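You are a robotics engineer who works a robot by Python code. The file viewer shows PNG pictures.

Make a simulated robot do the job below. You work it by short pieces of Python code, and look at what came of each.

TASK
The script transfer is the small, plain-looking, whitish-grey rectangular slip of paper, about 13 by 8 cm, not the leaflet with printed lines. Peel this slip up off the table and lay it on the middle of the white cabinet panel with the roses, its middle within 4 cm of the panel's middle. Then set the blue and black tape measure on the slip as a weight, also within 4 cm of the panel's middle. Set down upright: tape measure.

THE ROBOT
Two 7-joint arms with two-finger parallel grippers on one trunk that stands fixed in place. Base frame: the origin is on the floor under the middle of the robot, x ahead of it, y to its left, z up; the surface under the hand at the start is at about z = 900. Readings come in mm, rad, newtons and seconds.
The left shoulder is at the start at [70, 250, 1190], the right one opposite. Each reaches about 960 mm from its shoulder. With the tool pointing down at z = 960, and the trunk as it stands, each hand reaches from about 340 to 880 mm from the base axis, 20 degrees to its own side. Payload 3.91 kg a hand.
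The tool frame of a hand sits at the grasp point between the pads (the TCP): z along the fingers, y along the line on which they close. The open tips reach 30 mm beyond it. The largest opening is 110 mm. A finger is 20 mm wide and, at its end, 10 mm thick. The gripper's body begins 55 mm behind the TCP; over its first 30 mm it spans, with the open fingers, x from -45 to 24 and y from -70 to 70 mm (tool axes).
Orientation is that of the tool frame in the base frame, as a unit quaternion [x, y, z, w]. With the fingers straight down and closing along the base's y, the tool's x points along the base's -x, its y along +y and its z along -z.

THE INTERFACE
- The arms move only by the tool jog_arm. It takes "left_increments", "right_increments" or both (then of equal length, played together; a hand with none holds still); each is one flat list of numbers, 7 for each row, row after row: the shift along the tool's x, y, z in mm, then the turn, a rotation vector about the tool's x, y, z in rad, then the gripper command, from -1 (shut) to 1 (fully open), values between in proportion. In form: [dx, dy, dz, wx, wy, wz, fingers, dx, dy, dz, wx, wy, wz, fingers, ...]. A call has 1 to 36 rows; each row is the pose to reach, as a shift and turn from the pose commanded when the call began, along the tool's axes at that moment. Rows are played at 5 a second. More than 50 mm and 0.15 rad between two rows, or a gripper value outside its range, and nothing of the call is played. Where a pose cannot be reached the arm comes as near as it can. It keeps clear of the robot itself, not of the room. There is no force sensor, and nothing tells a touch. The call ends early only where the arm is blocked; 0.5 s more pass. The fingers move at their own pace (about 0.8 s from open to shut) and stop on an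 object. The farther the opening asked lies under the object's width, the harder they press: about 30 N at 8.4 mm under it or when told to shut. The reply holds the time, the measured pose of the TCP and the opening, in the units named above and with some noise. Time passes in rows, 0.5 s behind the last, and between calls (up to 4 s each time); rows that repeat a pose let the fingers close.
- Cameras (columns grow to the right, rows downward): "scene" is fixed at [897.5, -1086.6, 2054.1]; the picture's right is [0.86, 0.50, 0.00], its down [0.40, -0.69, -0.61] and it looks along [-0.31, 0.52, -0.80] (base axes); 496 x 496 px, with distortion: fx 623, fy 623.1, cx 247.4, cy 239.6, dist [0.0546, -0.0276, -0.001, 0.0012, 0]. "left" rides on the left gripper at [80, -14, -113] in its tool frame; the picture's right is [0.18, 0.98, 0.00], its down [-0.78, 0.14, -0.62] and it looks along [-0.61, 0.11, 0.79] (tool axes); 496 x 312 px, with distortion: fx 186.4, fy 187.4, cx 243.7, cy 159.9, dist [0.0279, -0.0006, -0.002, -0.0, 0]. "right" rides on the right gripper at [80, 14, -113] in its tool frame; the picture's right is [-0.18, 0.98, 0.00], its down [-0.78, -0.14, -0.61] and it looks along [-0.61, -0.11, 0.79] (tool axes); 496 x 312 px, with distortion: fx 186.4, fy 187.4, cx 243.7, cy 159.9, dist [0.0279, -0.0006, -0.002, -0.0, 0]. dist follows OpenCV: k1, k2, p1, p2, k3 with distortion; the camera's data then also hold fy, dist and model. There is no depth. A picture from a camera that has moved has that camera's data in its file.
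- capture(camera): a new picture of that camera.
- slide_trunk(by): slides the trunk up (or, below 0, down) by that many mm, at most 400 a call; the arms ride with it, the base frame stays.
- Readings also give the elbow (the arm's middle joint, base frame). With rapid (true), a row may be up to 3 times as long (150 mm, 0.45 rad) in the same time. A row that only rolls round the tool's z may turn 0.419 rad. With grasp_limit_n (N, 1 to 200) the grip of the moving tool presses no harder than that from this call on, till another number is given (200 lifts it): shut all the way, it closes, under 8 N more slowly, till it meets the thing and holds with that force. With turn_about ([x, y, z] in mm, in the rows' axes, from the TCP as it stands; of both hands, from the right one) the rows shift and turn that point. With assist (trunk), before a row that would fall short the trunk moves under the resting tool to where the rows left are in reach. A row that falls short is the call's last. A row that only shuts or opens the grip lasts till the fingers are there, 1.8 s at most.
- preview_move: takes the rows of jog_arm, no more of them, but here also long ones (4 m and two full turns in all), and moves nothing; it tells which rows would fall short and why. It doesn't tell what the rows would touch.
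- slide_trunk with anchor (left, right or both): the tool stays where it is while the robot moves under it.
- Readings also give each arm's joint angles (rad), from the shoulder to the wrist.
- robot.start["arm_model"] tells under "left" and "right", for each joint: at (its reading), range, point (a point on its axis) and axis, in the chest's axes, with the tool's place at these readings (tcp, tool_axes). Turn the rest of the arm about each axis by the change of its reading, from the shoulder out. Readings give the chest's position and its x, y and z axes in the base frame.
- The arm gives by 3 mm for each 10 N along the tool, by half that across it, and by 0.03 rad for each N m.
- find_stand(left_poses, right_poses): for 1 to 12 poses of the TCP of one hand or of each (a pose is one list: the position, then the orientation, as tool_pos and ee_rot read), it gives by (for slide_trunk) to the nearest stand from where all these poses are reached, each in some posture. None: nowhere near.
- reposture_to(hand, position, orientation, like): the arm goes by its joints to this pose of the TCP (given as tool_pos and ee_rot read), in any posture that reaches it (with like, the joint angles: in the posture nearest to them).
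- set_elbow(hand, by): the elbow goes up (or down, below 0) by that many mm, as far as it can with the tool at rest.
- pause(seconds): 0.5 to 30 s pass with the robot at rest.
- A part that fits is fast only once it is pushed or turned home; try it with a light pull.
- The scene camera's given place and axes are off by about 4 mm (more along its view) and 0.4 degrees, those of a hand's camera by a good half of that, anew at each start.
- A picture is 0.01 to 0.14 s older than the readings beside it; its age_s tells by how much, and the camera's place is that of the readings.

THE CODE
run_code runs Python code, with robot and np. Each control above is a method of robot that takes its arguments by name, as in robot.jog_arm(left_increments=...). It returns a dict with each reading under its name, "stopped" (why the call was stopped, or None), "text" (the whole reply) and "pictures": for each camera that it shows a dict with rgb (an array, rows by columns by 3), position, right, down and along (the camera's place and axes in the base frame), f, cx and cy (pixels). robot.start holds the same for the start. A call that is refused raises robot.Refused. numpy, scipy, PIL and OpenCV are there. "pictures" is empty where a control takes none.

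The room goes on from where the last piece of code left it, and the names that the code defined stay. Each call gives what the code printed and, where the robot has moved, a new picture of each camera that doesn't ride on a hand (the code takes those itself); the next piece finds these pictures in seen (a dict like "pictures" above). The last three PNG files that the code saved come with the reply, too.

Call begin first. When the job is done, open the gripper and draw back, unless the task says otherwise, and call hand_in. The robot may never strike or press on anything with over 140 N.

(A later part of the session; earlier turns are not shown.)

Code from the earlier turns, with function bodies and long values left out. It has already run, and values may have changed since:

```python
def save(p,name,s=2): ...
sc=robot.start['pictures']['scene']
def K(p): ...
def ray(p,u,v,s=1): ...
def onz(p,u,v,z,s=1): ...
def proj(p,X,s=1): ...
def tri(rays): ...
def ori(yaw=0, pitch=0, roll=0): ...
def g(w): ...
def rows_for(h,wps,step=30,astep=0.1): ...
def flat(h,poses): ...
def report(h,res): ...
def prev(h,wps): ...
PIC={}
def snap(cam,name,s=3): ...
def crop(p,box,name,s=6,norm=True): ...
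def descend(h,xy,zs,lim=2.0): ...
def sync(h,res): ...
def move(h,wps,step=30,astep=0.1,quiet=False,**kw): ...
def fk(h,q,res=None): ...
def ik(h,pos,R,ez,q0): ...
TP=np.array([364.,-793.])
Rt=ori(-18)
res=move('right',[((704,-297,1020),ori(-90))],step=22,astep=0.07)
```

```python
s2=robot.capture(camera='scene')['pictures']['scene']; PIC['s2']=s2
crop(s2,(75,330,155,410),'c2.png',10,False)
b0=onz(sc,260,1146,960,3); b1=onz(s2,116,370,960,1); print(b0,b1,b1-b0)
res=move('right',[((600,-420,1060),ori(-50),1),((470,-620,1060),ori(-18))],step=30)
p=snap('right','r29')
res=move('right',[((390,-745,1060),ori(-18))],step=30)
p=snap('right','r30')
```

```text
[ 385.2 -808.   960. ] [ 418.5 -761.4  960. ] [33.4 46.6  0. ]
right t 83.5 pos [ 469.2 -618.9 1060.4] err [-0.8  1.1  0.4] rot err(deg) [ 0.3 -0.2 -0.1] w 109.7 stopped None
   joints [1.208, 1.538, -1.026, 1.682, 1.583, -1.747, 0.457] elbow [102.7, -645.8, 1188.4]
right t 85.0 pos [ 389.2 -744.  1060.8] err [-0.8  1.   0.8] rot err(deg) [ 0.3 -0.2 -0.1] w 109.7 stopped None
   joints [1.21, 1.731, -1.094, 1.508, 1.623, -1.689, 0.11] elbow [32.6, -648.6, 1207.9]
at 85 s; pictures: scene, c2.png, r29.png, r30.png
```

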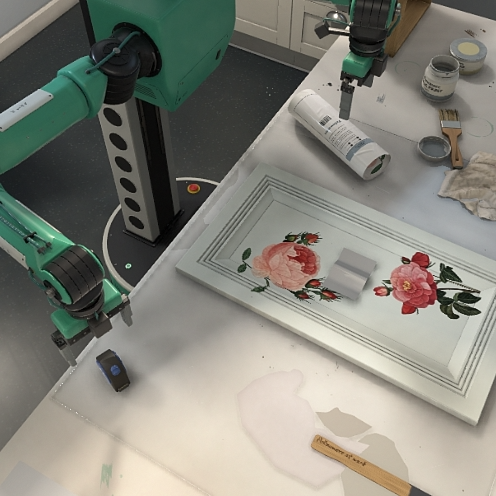

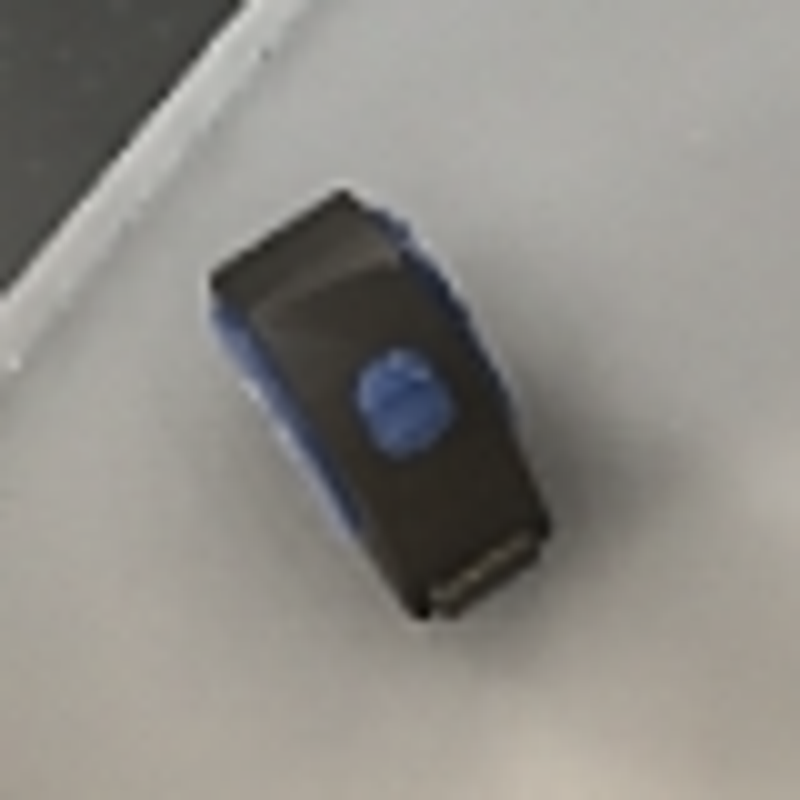

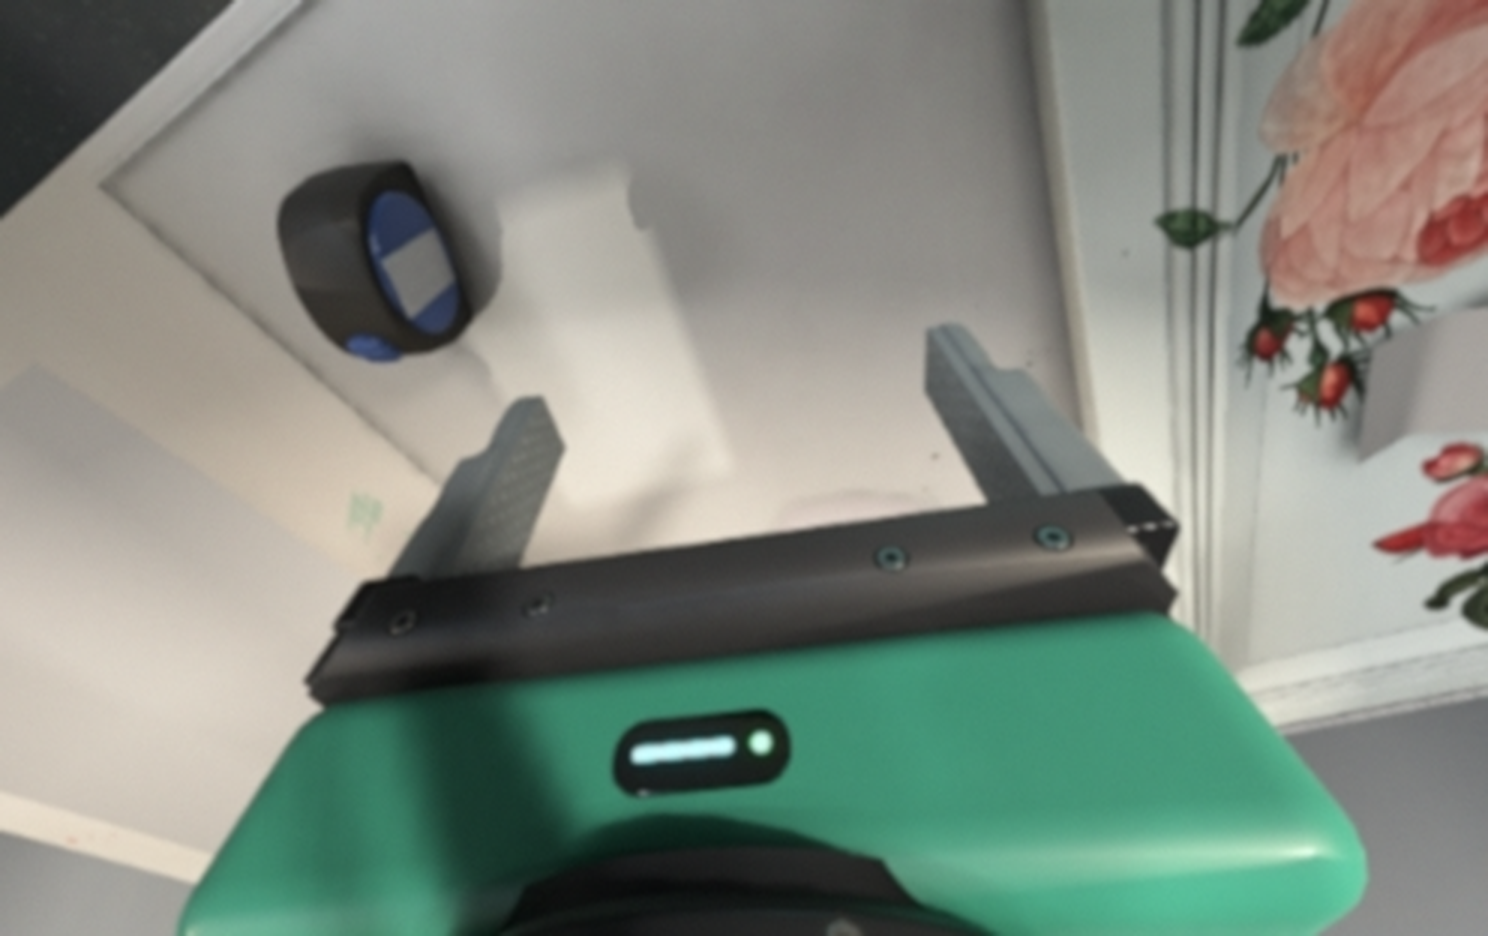

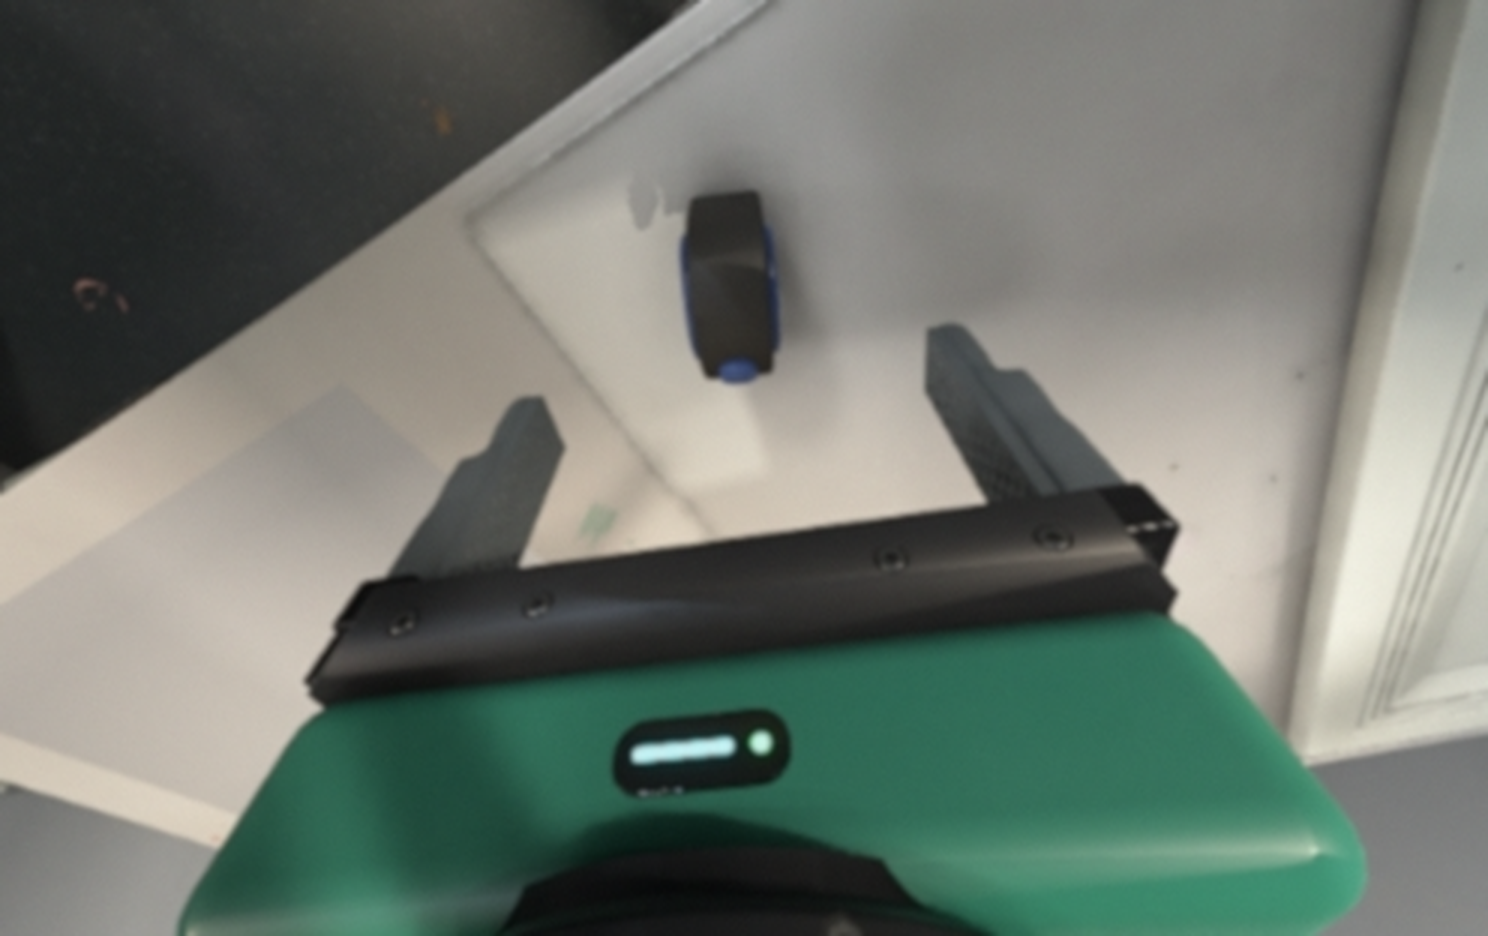

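```python
R29=PIC['r29'];R30=PIC['r30']
print(tri([ray(R30,737,371,3),ray(R29,373,348,3)]))
bf=onz(R29,472,319,900.5,3);br=onz(R29,407,162,900.5,3); d=bf-br; yaw=np.degrees(np.arctan2(d[1],d[0])); print(bf,br,yaw)
print([onz(R30,*uv,935,3) for uv in [(692,197),(758,191),(704,376),(773,370),(684,290),(778,285)]])
c=(bf+br)[:2]/2-15*np.array([-np.sin(np.radians(yaw)),np.cos(np.radians(yaw))]); print(c)
TP=c+np.array([0.5,-0.5]); Rt=ori(-21)
res=move('right',[((*TP,1020),Rt,g(80)),((*TP,985),Rt)],step=12)
p=snap('right','r31')
```

```text
(array([ 416.6, -756.2,  953.5]), [0.6, 0.6])
[ 433.8 -744.1  900.5] [ 371.1 -718.5  900.5] -22.20331943098577
[array([ 351.9, -741.2,  935. ]), array([ 362.1, -717.9,  935. ]), array([ 419.3, -774.9,  935. ]), array([ 431.9, -745.1,  935. ]), array([ 380.6, -762.3,  935. ]), array([ 397.6, -726.3,  935. ])]
[ 396.8 -745.2]
right t 86.7 pos [ 395.4 -745.   985. ] err [-1.9  0.7  0. ] rot err(deg) [ 0.1 -0.   0.3] w 79.8 stopped None
   joints [1.121, 1.721, -1.211, 1.506, 1.642, -1.487, 0.157] elbow [37.5, -647.2, 1207.6]
at 87 s; pictures: scene, r31.png
```

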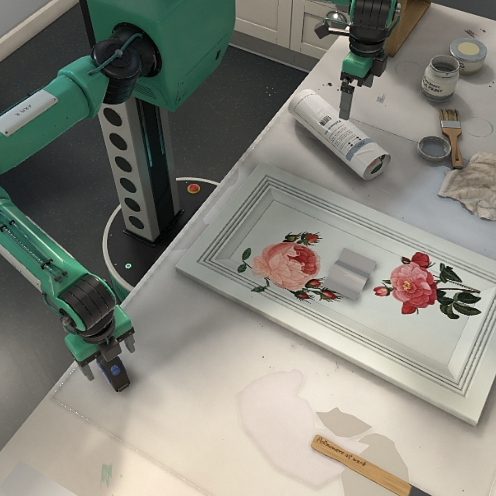

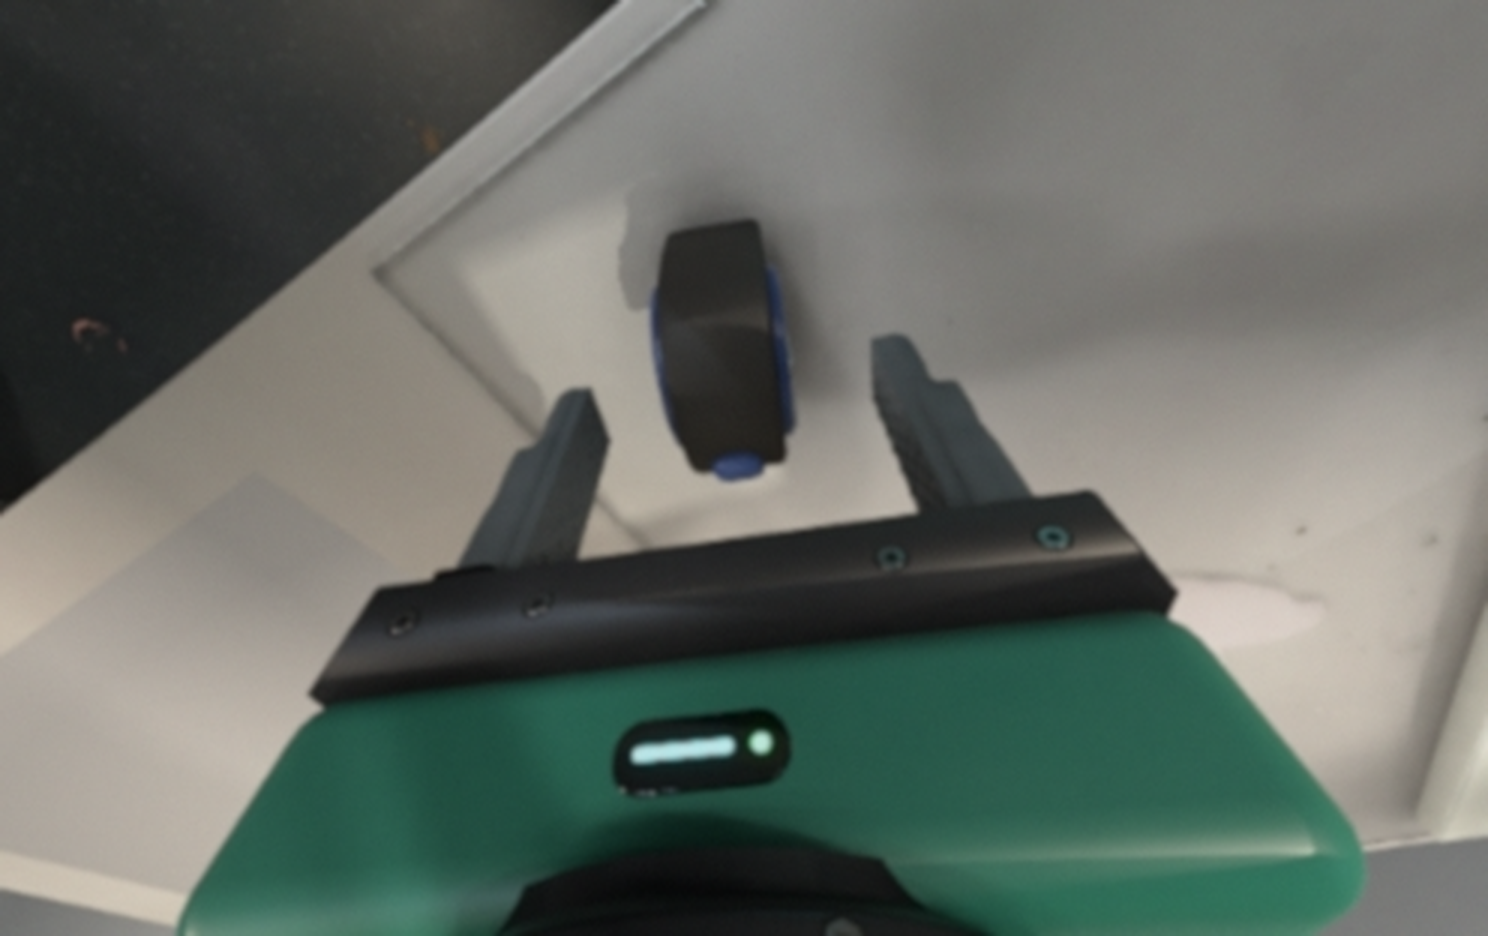

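```python
res=move('right',[((*TP,939),Rt)],step=8)
res=move('right',[(None,None,g(46),4),(None,None,-1,1),(None,None,-1,5)],grasp_limit_n=60)
zg=res['right_tool_pos'][2]
p=snap('right','r32')
res=move('right',[((*TP,954),None,None,4)])
res=robot.pause(seconds=1.5); report('right',res)
res=move('right',[((430,-690,954),ori(-30))],step=10,astep=0.04)
p=snap('right','r33')
```

```text
right t 88.3 pos [ 396.5 -744.8  938.4] err [-0.8  0.9 -0.6] rot err(deg) [ 0.1 -0.   0.3] w 79.8 stopped None
   joints [1.066, 1.707, -1.278, 1.496, 1.655, -1.368, 0.154] elbow [41.4, -650.7, 1202.1]
right t 91.1 pos [ 397.  -744.8  938.5] err [-0.3  0.9 -0.5] rot err(deg) [ 0.3  0.2 -0.2] w 31.7 stopped None
   joints [1.065, 1.705, -1.274, 1.494, 1.655, -1.37, 0.162] elbow [42.8, -650.2, 1202.0]
right t 92.2 pos [ 397.4 -746.4  953.8] err [ 0.1 -0.7 -0.2] rot err(deg) [ 0.3  0.2 -0.2] w 31.7 stopped None
   joints [1.075, 1.712, -1.248, 1.499, 1.653, -1.407, 0.164] elbow [41.4, -648.7, 1205.9]
right t 93.7 pos [ 397.6 -746.4  953.5] err [ 0.3 -0.7 -0.5] rot err(deg) [ 0.3  0.2 -0.2] w 31.7 stopped None
right t 95.5 pos [ 430.8 -690.1  954.4] err [ 0.8 -0.1  0.4] rot err(deg) [ 0.3 -0.1 -0. ] w 31.7 stopped None
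   joints [1.072, 1.653, -1.206, 1.599, 1.609, -1.433, 0.473] elbow [60.1, -650.7, 1195.1]
at 95 s; pictures: scene, r32.png, r33.png
```

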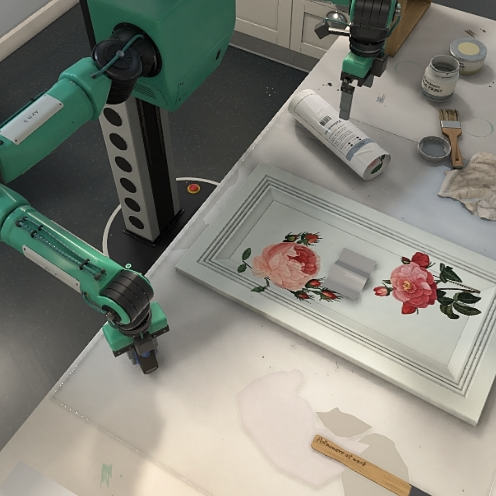

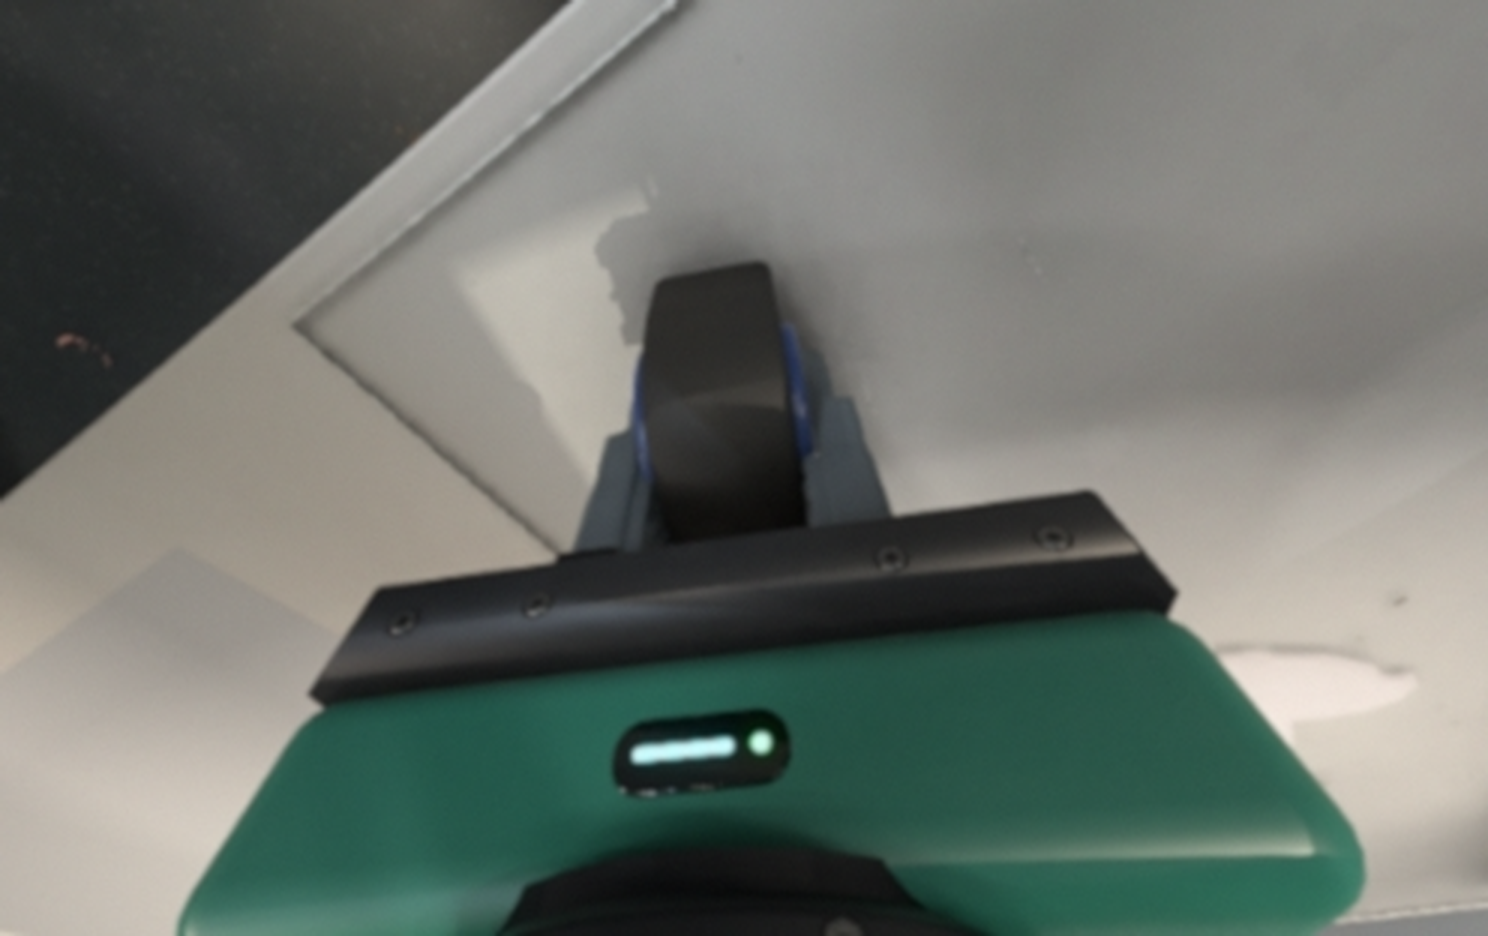

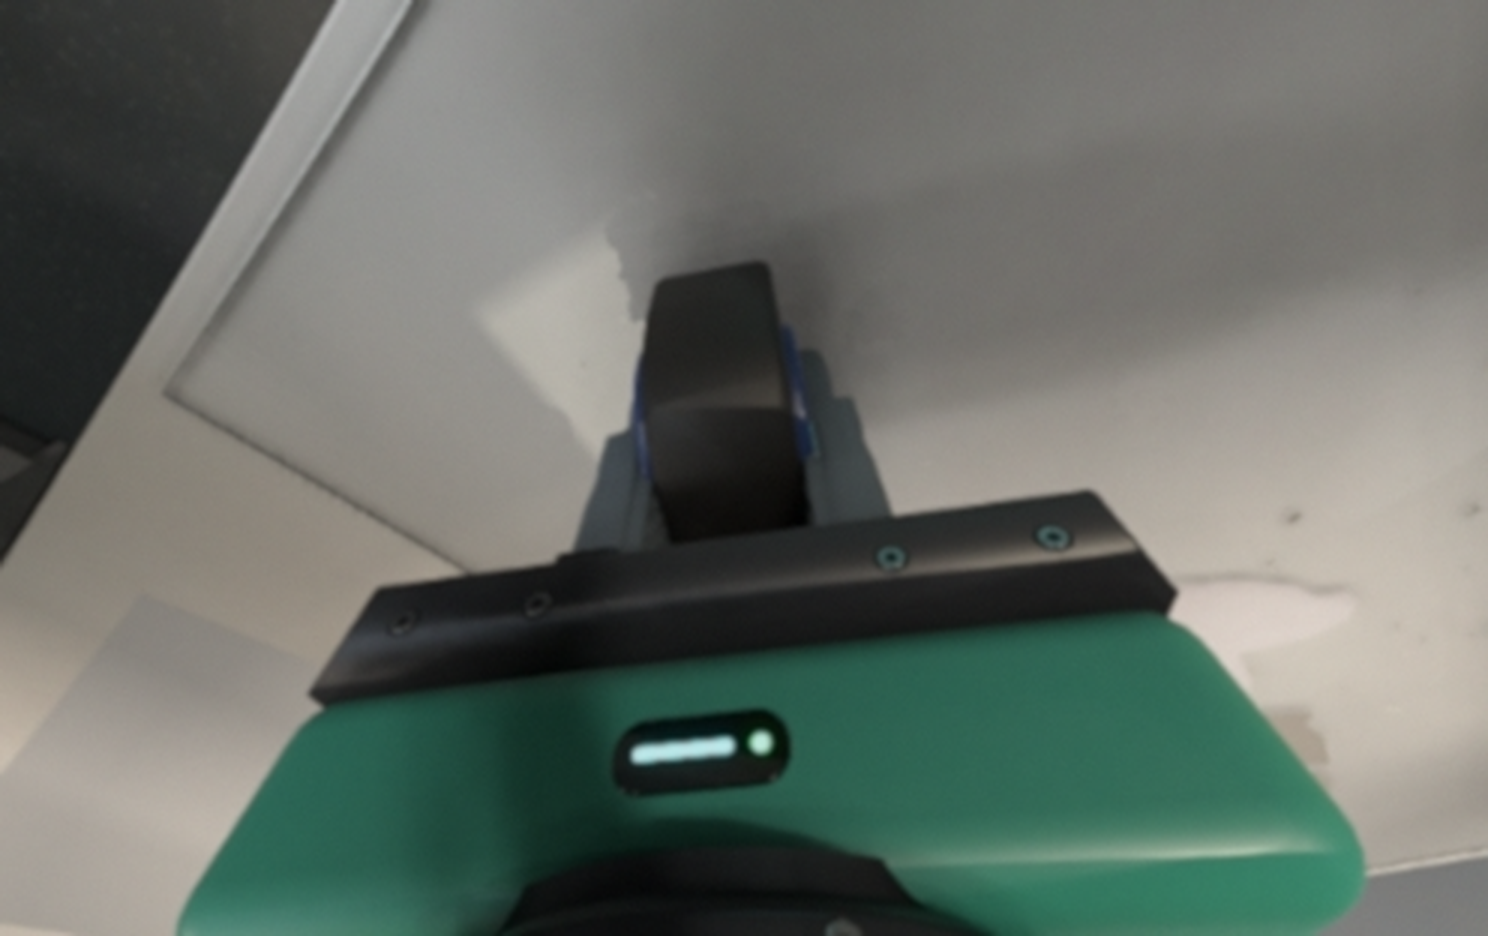

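```python
for wp in [((490,-630,954),ori(-50)),((560,-575,958),ori(-70)),((580,-560,988),ori(-75)),((640,-440,988),ori(-90)),((704,-297,988),ori(-90))]:
    res=move('right',[wp],step=11,astep=0.04)
    if res['right_grip_width']<28: print('LOST'); break
p=snap('right','r34'); p=snap('left','l3')
```

```text
right t 97.6 pos [ 489.7 -631.3  953.8] err [-0.3 -1.3 -0.2] rot err(deg) [ 0.3 -0.1 -0.1] w 31.7 stopped None
   joints [1.094, 1.496, -1.161, 1.609, 1.536, -1.503, 0.983] elbow [115.0, -645.9, 1172.0]
right t 99.9 pos [ 561.7 -576.8  959. ] err [ 1.7 -1.8  1. ] rot err(deg) [-0.1 -0.1 -0.2] w 31.7 stopped None
   joints [1.18, 1.297, -1.169, 1.529, 1.461, -1.587, 1.435] elbow [187.8, -629.6, 1147.9]
right t 101.2 pos [ 581.4 -559.6  988.3] err [1.4 0.4 0.3] rot err(deg) [-0.   0.2  0.1] w 31.7 stopped None
   joints [1.234, 1.237, -1.141, 1.496, 1.45, -1.669, 1.536] elbow [213.2, -621.4, 1148.0]
right t 104.1 pos [ 639.6 -439.5  987.3] err [-0.4  0.5 -0.7] rot err(deg) [-0.2  0.1 -0. ] w 31.7 stopped None
   joints [1.276, 0.997, -1.152, 1.485, 1.389, -1.724, 2.011] elbow [296.6, -577.6, 1130.0]
right t 107.6 pos [ 703.3 -296.3  987.7] err [-0.7  0.7 -0.3] rot err(deg) [ 0.  -0.2  0. ] w 31.7 stopped None
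   joints [1.335, 0.677, -1.185, 1.339, 1.328, -1.747, 2.173] elbow [387.1, -486.5, 1117.7]
at 108 s; pictures: scene, r34.png, l3.png
```

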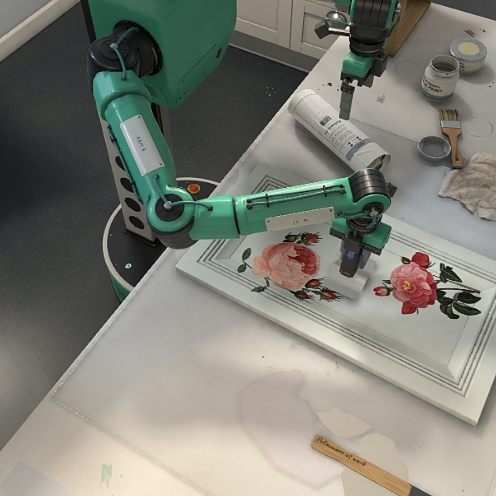

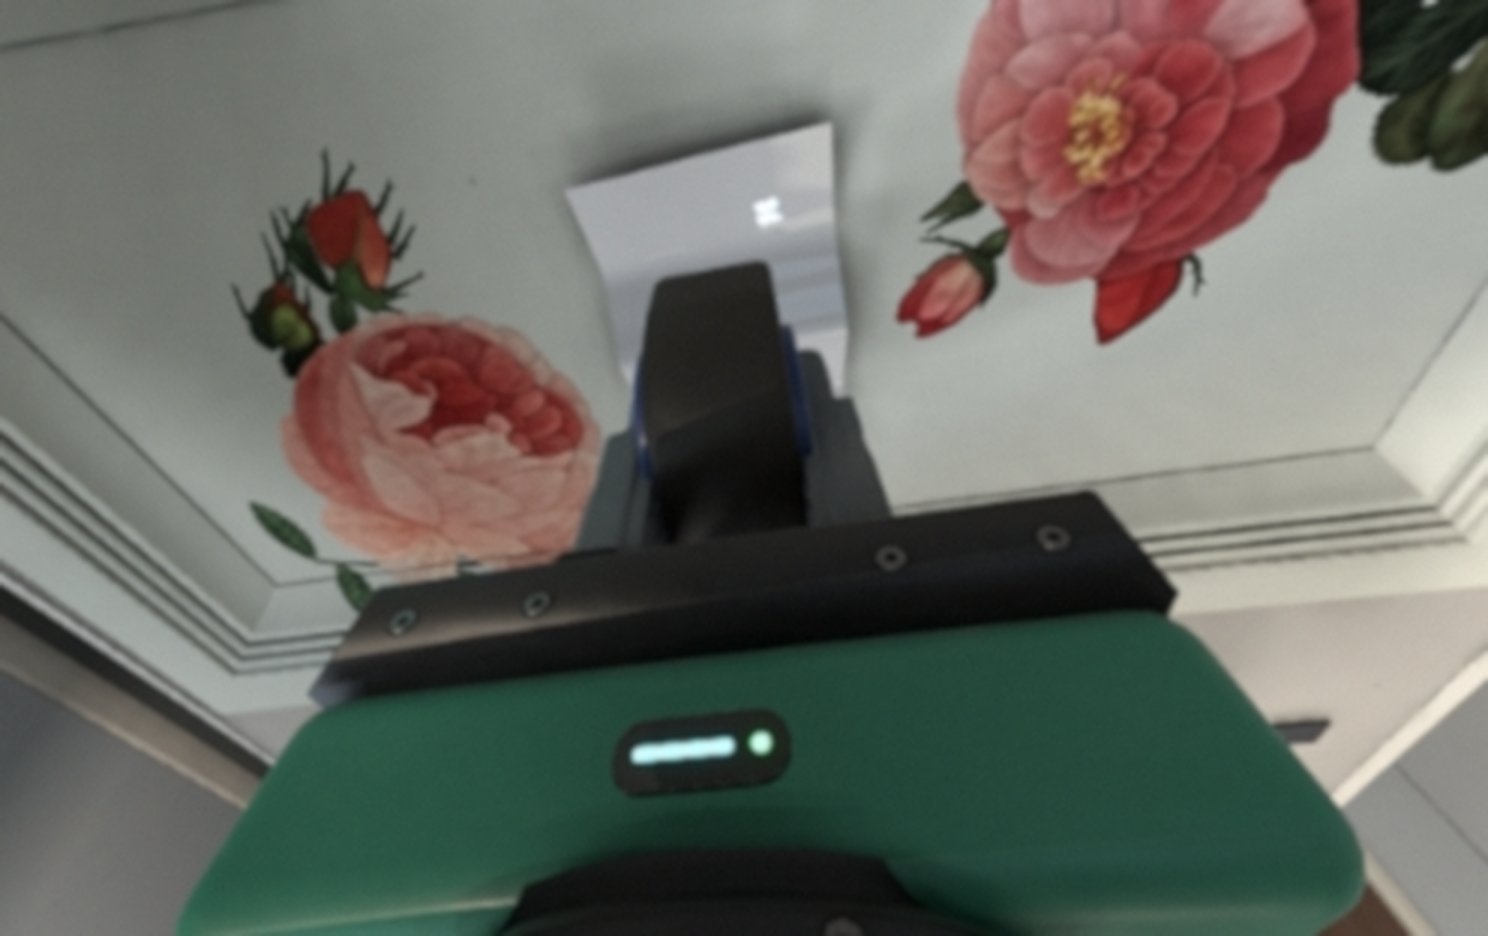

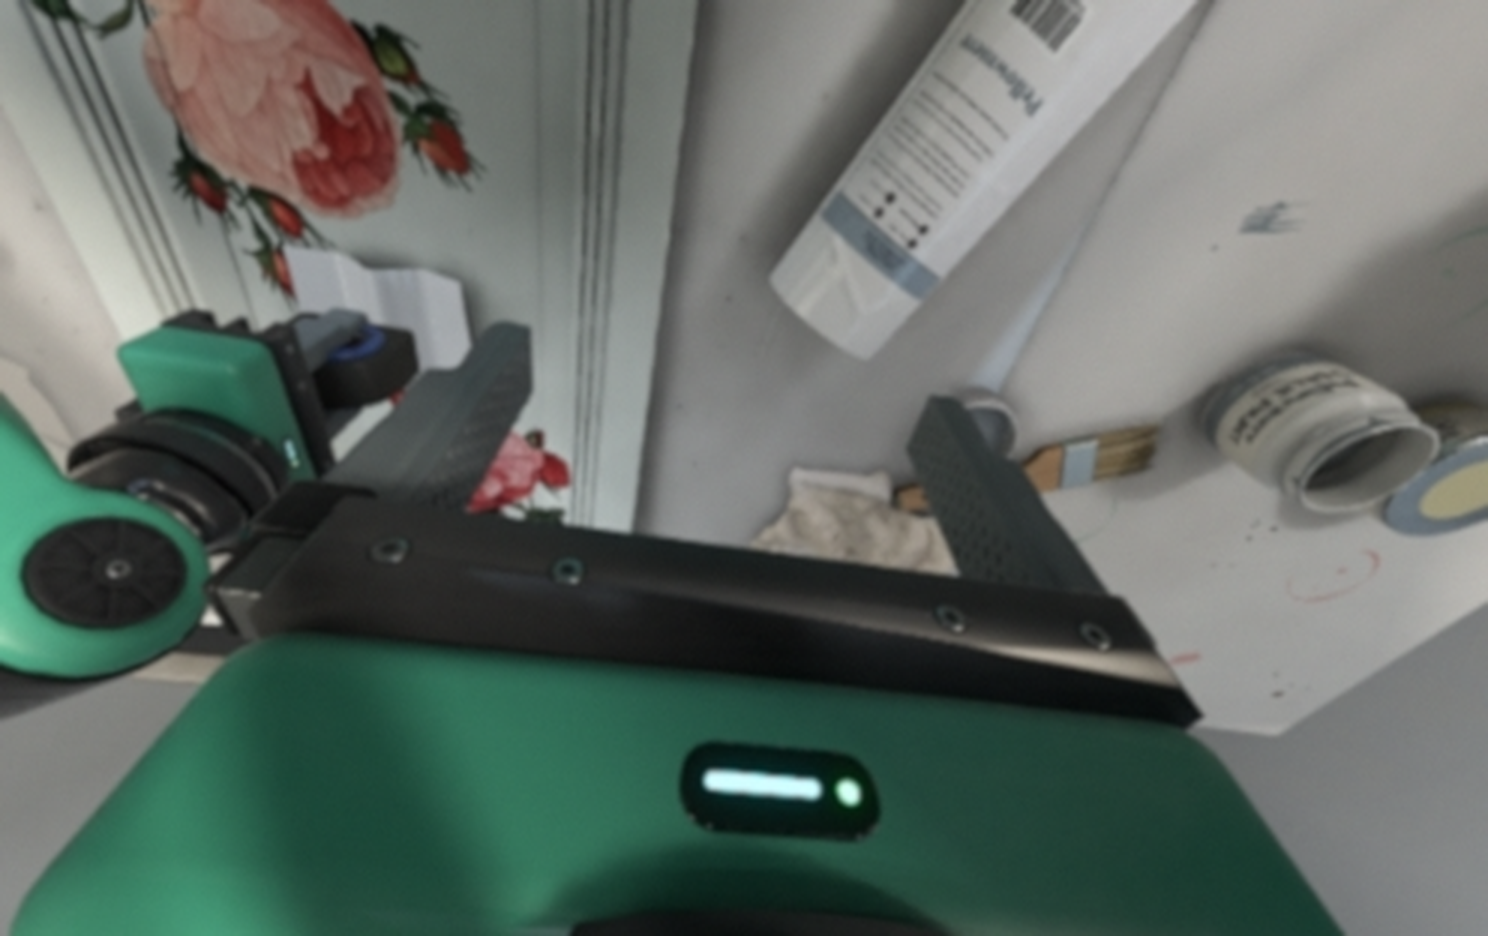

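```python
XY=np.array([704.,-297.])
res=move('right',[((*XY,965),None)],step=6)
res=move('right',[((*XY,951),None)],step=2)
descend('right',XY,[949,948,947,946,945,944,943,942,941],2.0)
p=snap('right','r35'); p=snap('left','l4')
```

```text
right t 108.7 pos [ 703.  -297.8  965.5] err [-1.  -0.8  0.5] rot err(deg) [ 0.1 -0.1  0. ] w 31.7 stopped None
   joints [1.309, 0.681, -1.208, 1.335, 1.321, -1.705, 2.168] elbow [381.6, -488.2, 1112.4]
right t 110.4 pos [ 704.6 -296.   950.4] err [ 0.6  1.  -0.6] rot err(deg) [ 0.2 -0.2  0. ] w 31.7 stopped None
   joints [1.29, 0.677, -1.21, 1.328, 1.309, -1.684, 2.164] elbow [383.5, -487.8, 1107.3]
949 [ 704.  -297.   947.7] -1.3 [0.16, -0.16, 0.0] 31.7 None
948 [ 703.9 -296.2  947.6] -0.4 [0.0, -0.16, 0.0] 31.7 None
947 [ 703.7 -296.5  947.6] 0.6 [0.16, -0.16, 0.0] 31.7 None
946 [ 704.6 -297.2  946.8] 0.8 [0.0, -0.16, 0.0] 31.7 None
at 113 s; pictures: scene, r35.png, l4.png
```

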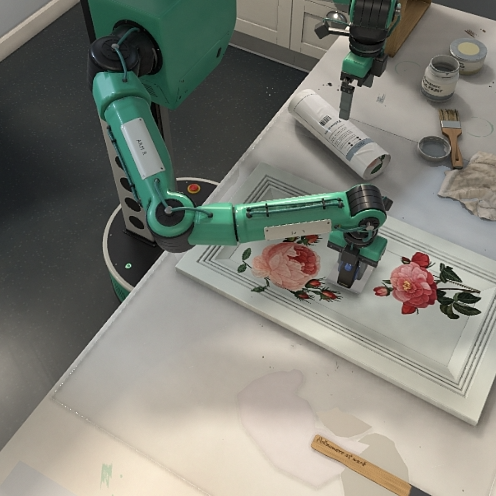

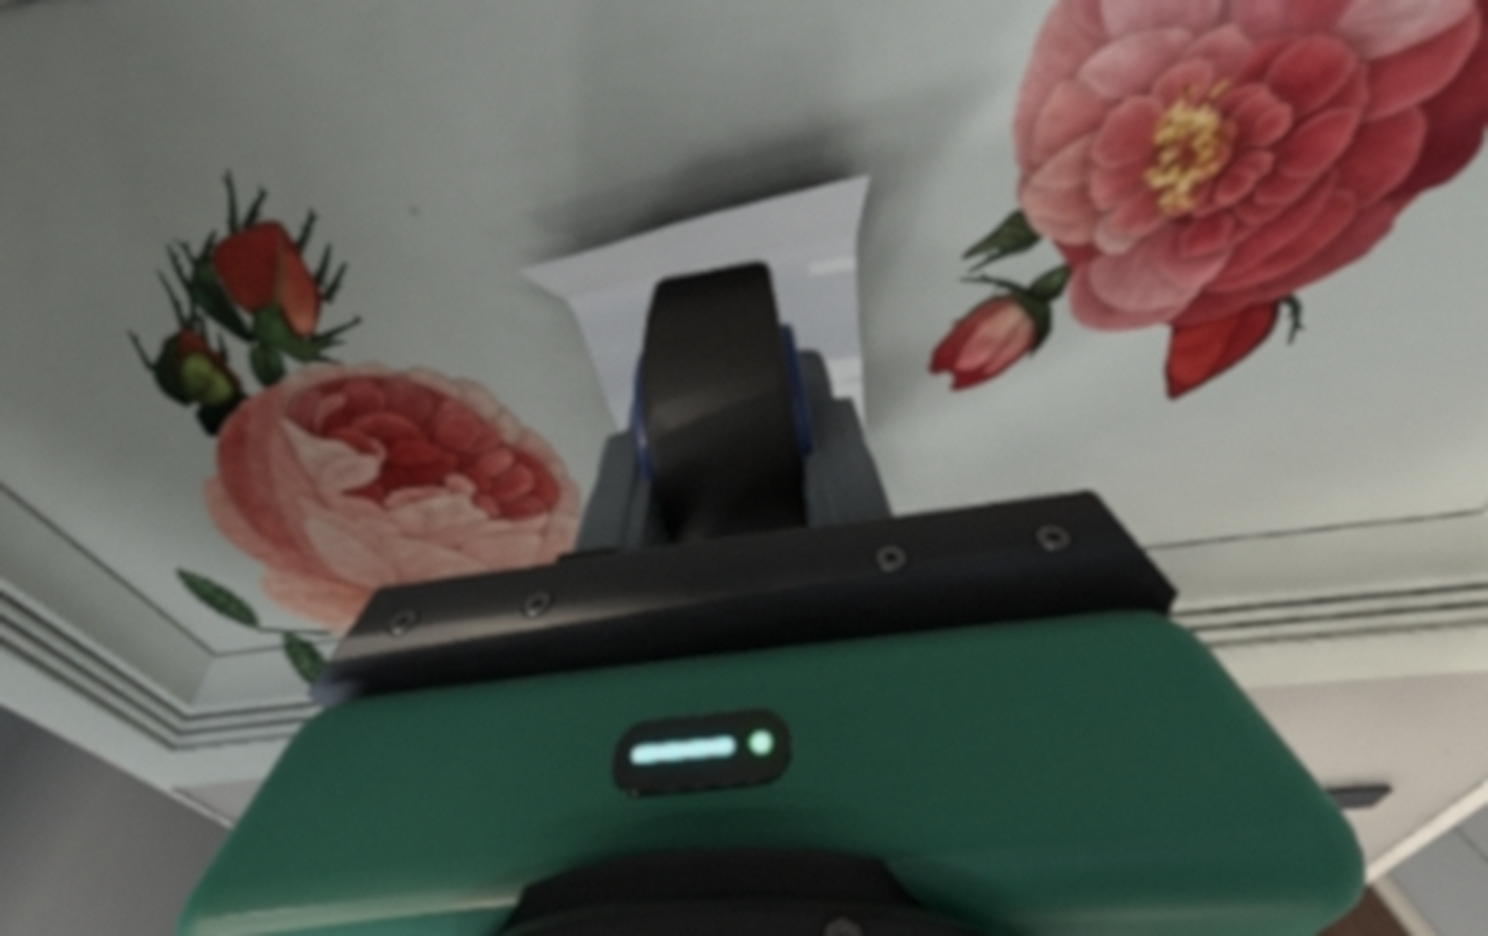

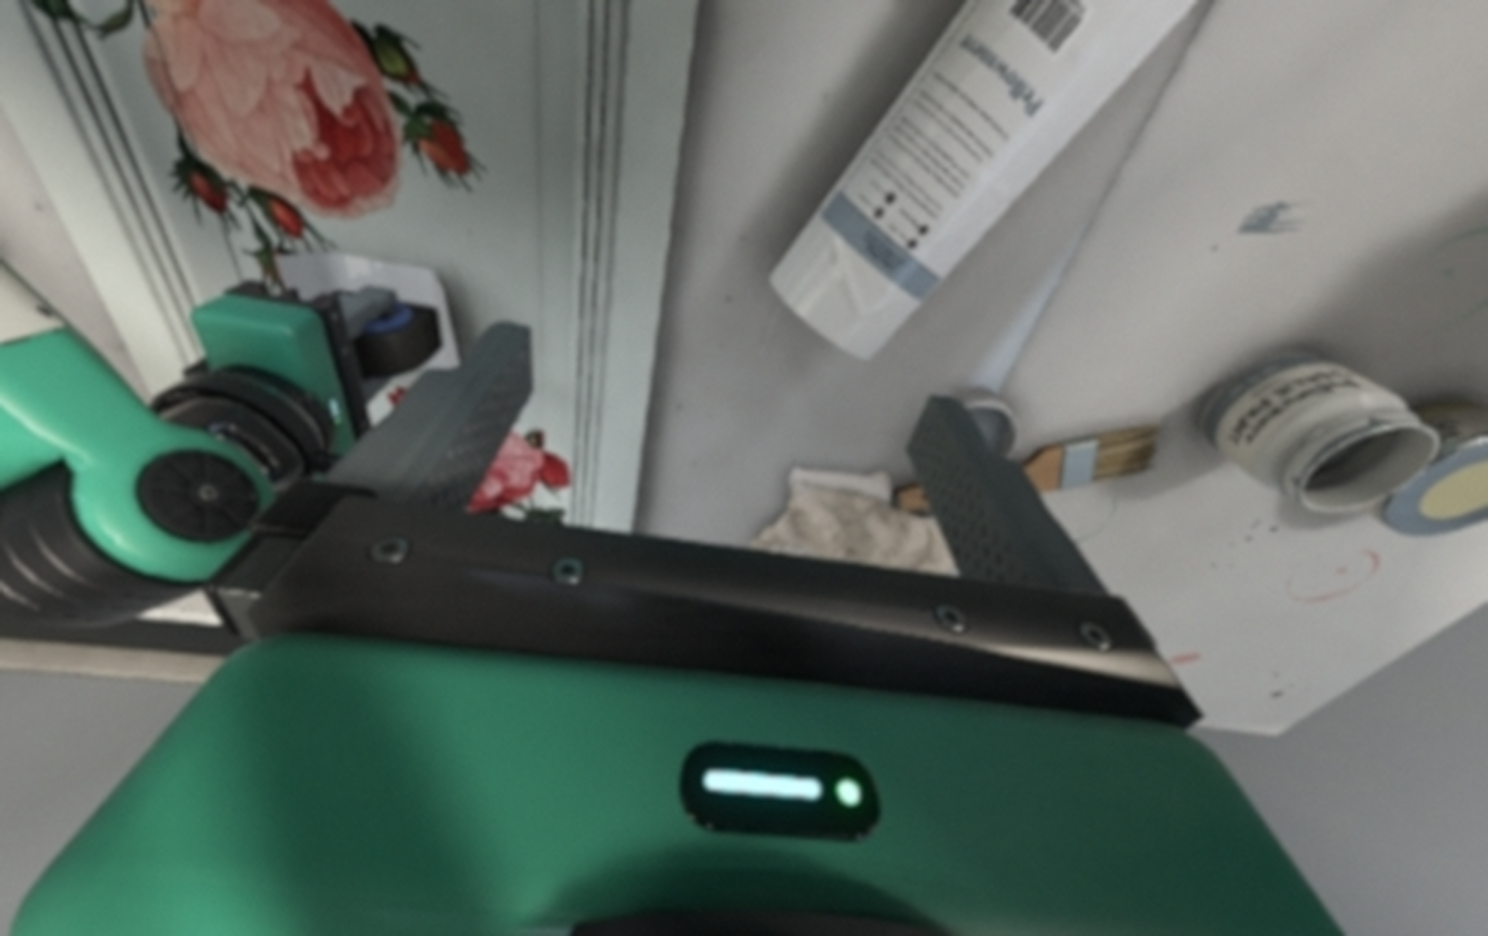

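```python
descend('right',XY,[945,944,943,942],1.5)
```

```text
945 [ 704.5 -296.   945.5] 0.5 [0.16, -0.16, 0.0] 31.7 None
944 [ 704.5 -296.4  945.5] 1.5 [0.16, -0.16, 0.0] 31.7 None
943 [ 704.5 -295.8  945.4] 2.4 [0.08, -0.24, 0.0] 31.7 None
at 114 s; pictures: scene
```

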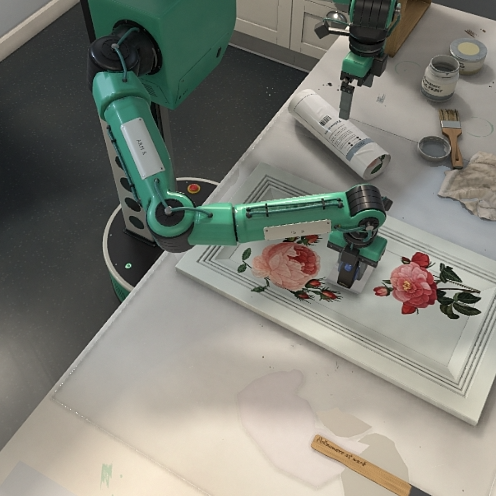

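```python
res=move('right',[((*XY,945),None,None,2)])
res=move('right',[(None,None,g(40),1),(None,None,None,2),(None,None,g(80),6)])
p=snap('right','r36')
res=move('right',[((*XY,1050),None)],step=12)
p=snap('right','r37'); p=snap('left','l5')
crop(p,(80,60,190,150),'c1.png',10,False)
```

```text
right t 114.5 pos [ 704.5 -296.2  945.4] err [0.5 0.8 0.4] rot err(deg) [ 0.2 -0.3  0.2] w 31.7 stopped None
   joints [1.279, 0.677, -1.21, 1.328, 1.304, -1.674, 2.162] elbow [384.0, -487.6, 1102.0]
right t 117.9 pos [ 704.8 -295.9  945.2] err [0.8 1.1 0.2] rot err(deg) [0.  0.2 0.2] w 79.7 stopped None
   joints [1.279, 0.674, -1.21, 1.321, 1.304, -1.682, 2.161] elbow [381.4, -485.8, 1100.7]
right t 120.3 pos [ 705.5 -295.4 1050.9] err [1.5 1.6 0.9] rot err(deg) [-0.1  0.2  0.2] w 79.7 stopped None
   joints [1.424, 0.663, -1.164, 1.319, 1.372, -1.843, 2.173] elbow [393.8, -487.6, 1146.9]
at 120 s; pictures: scene, r37.png, l5.png, c1.png
```

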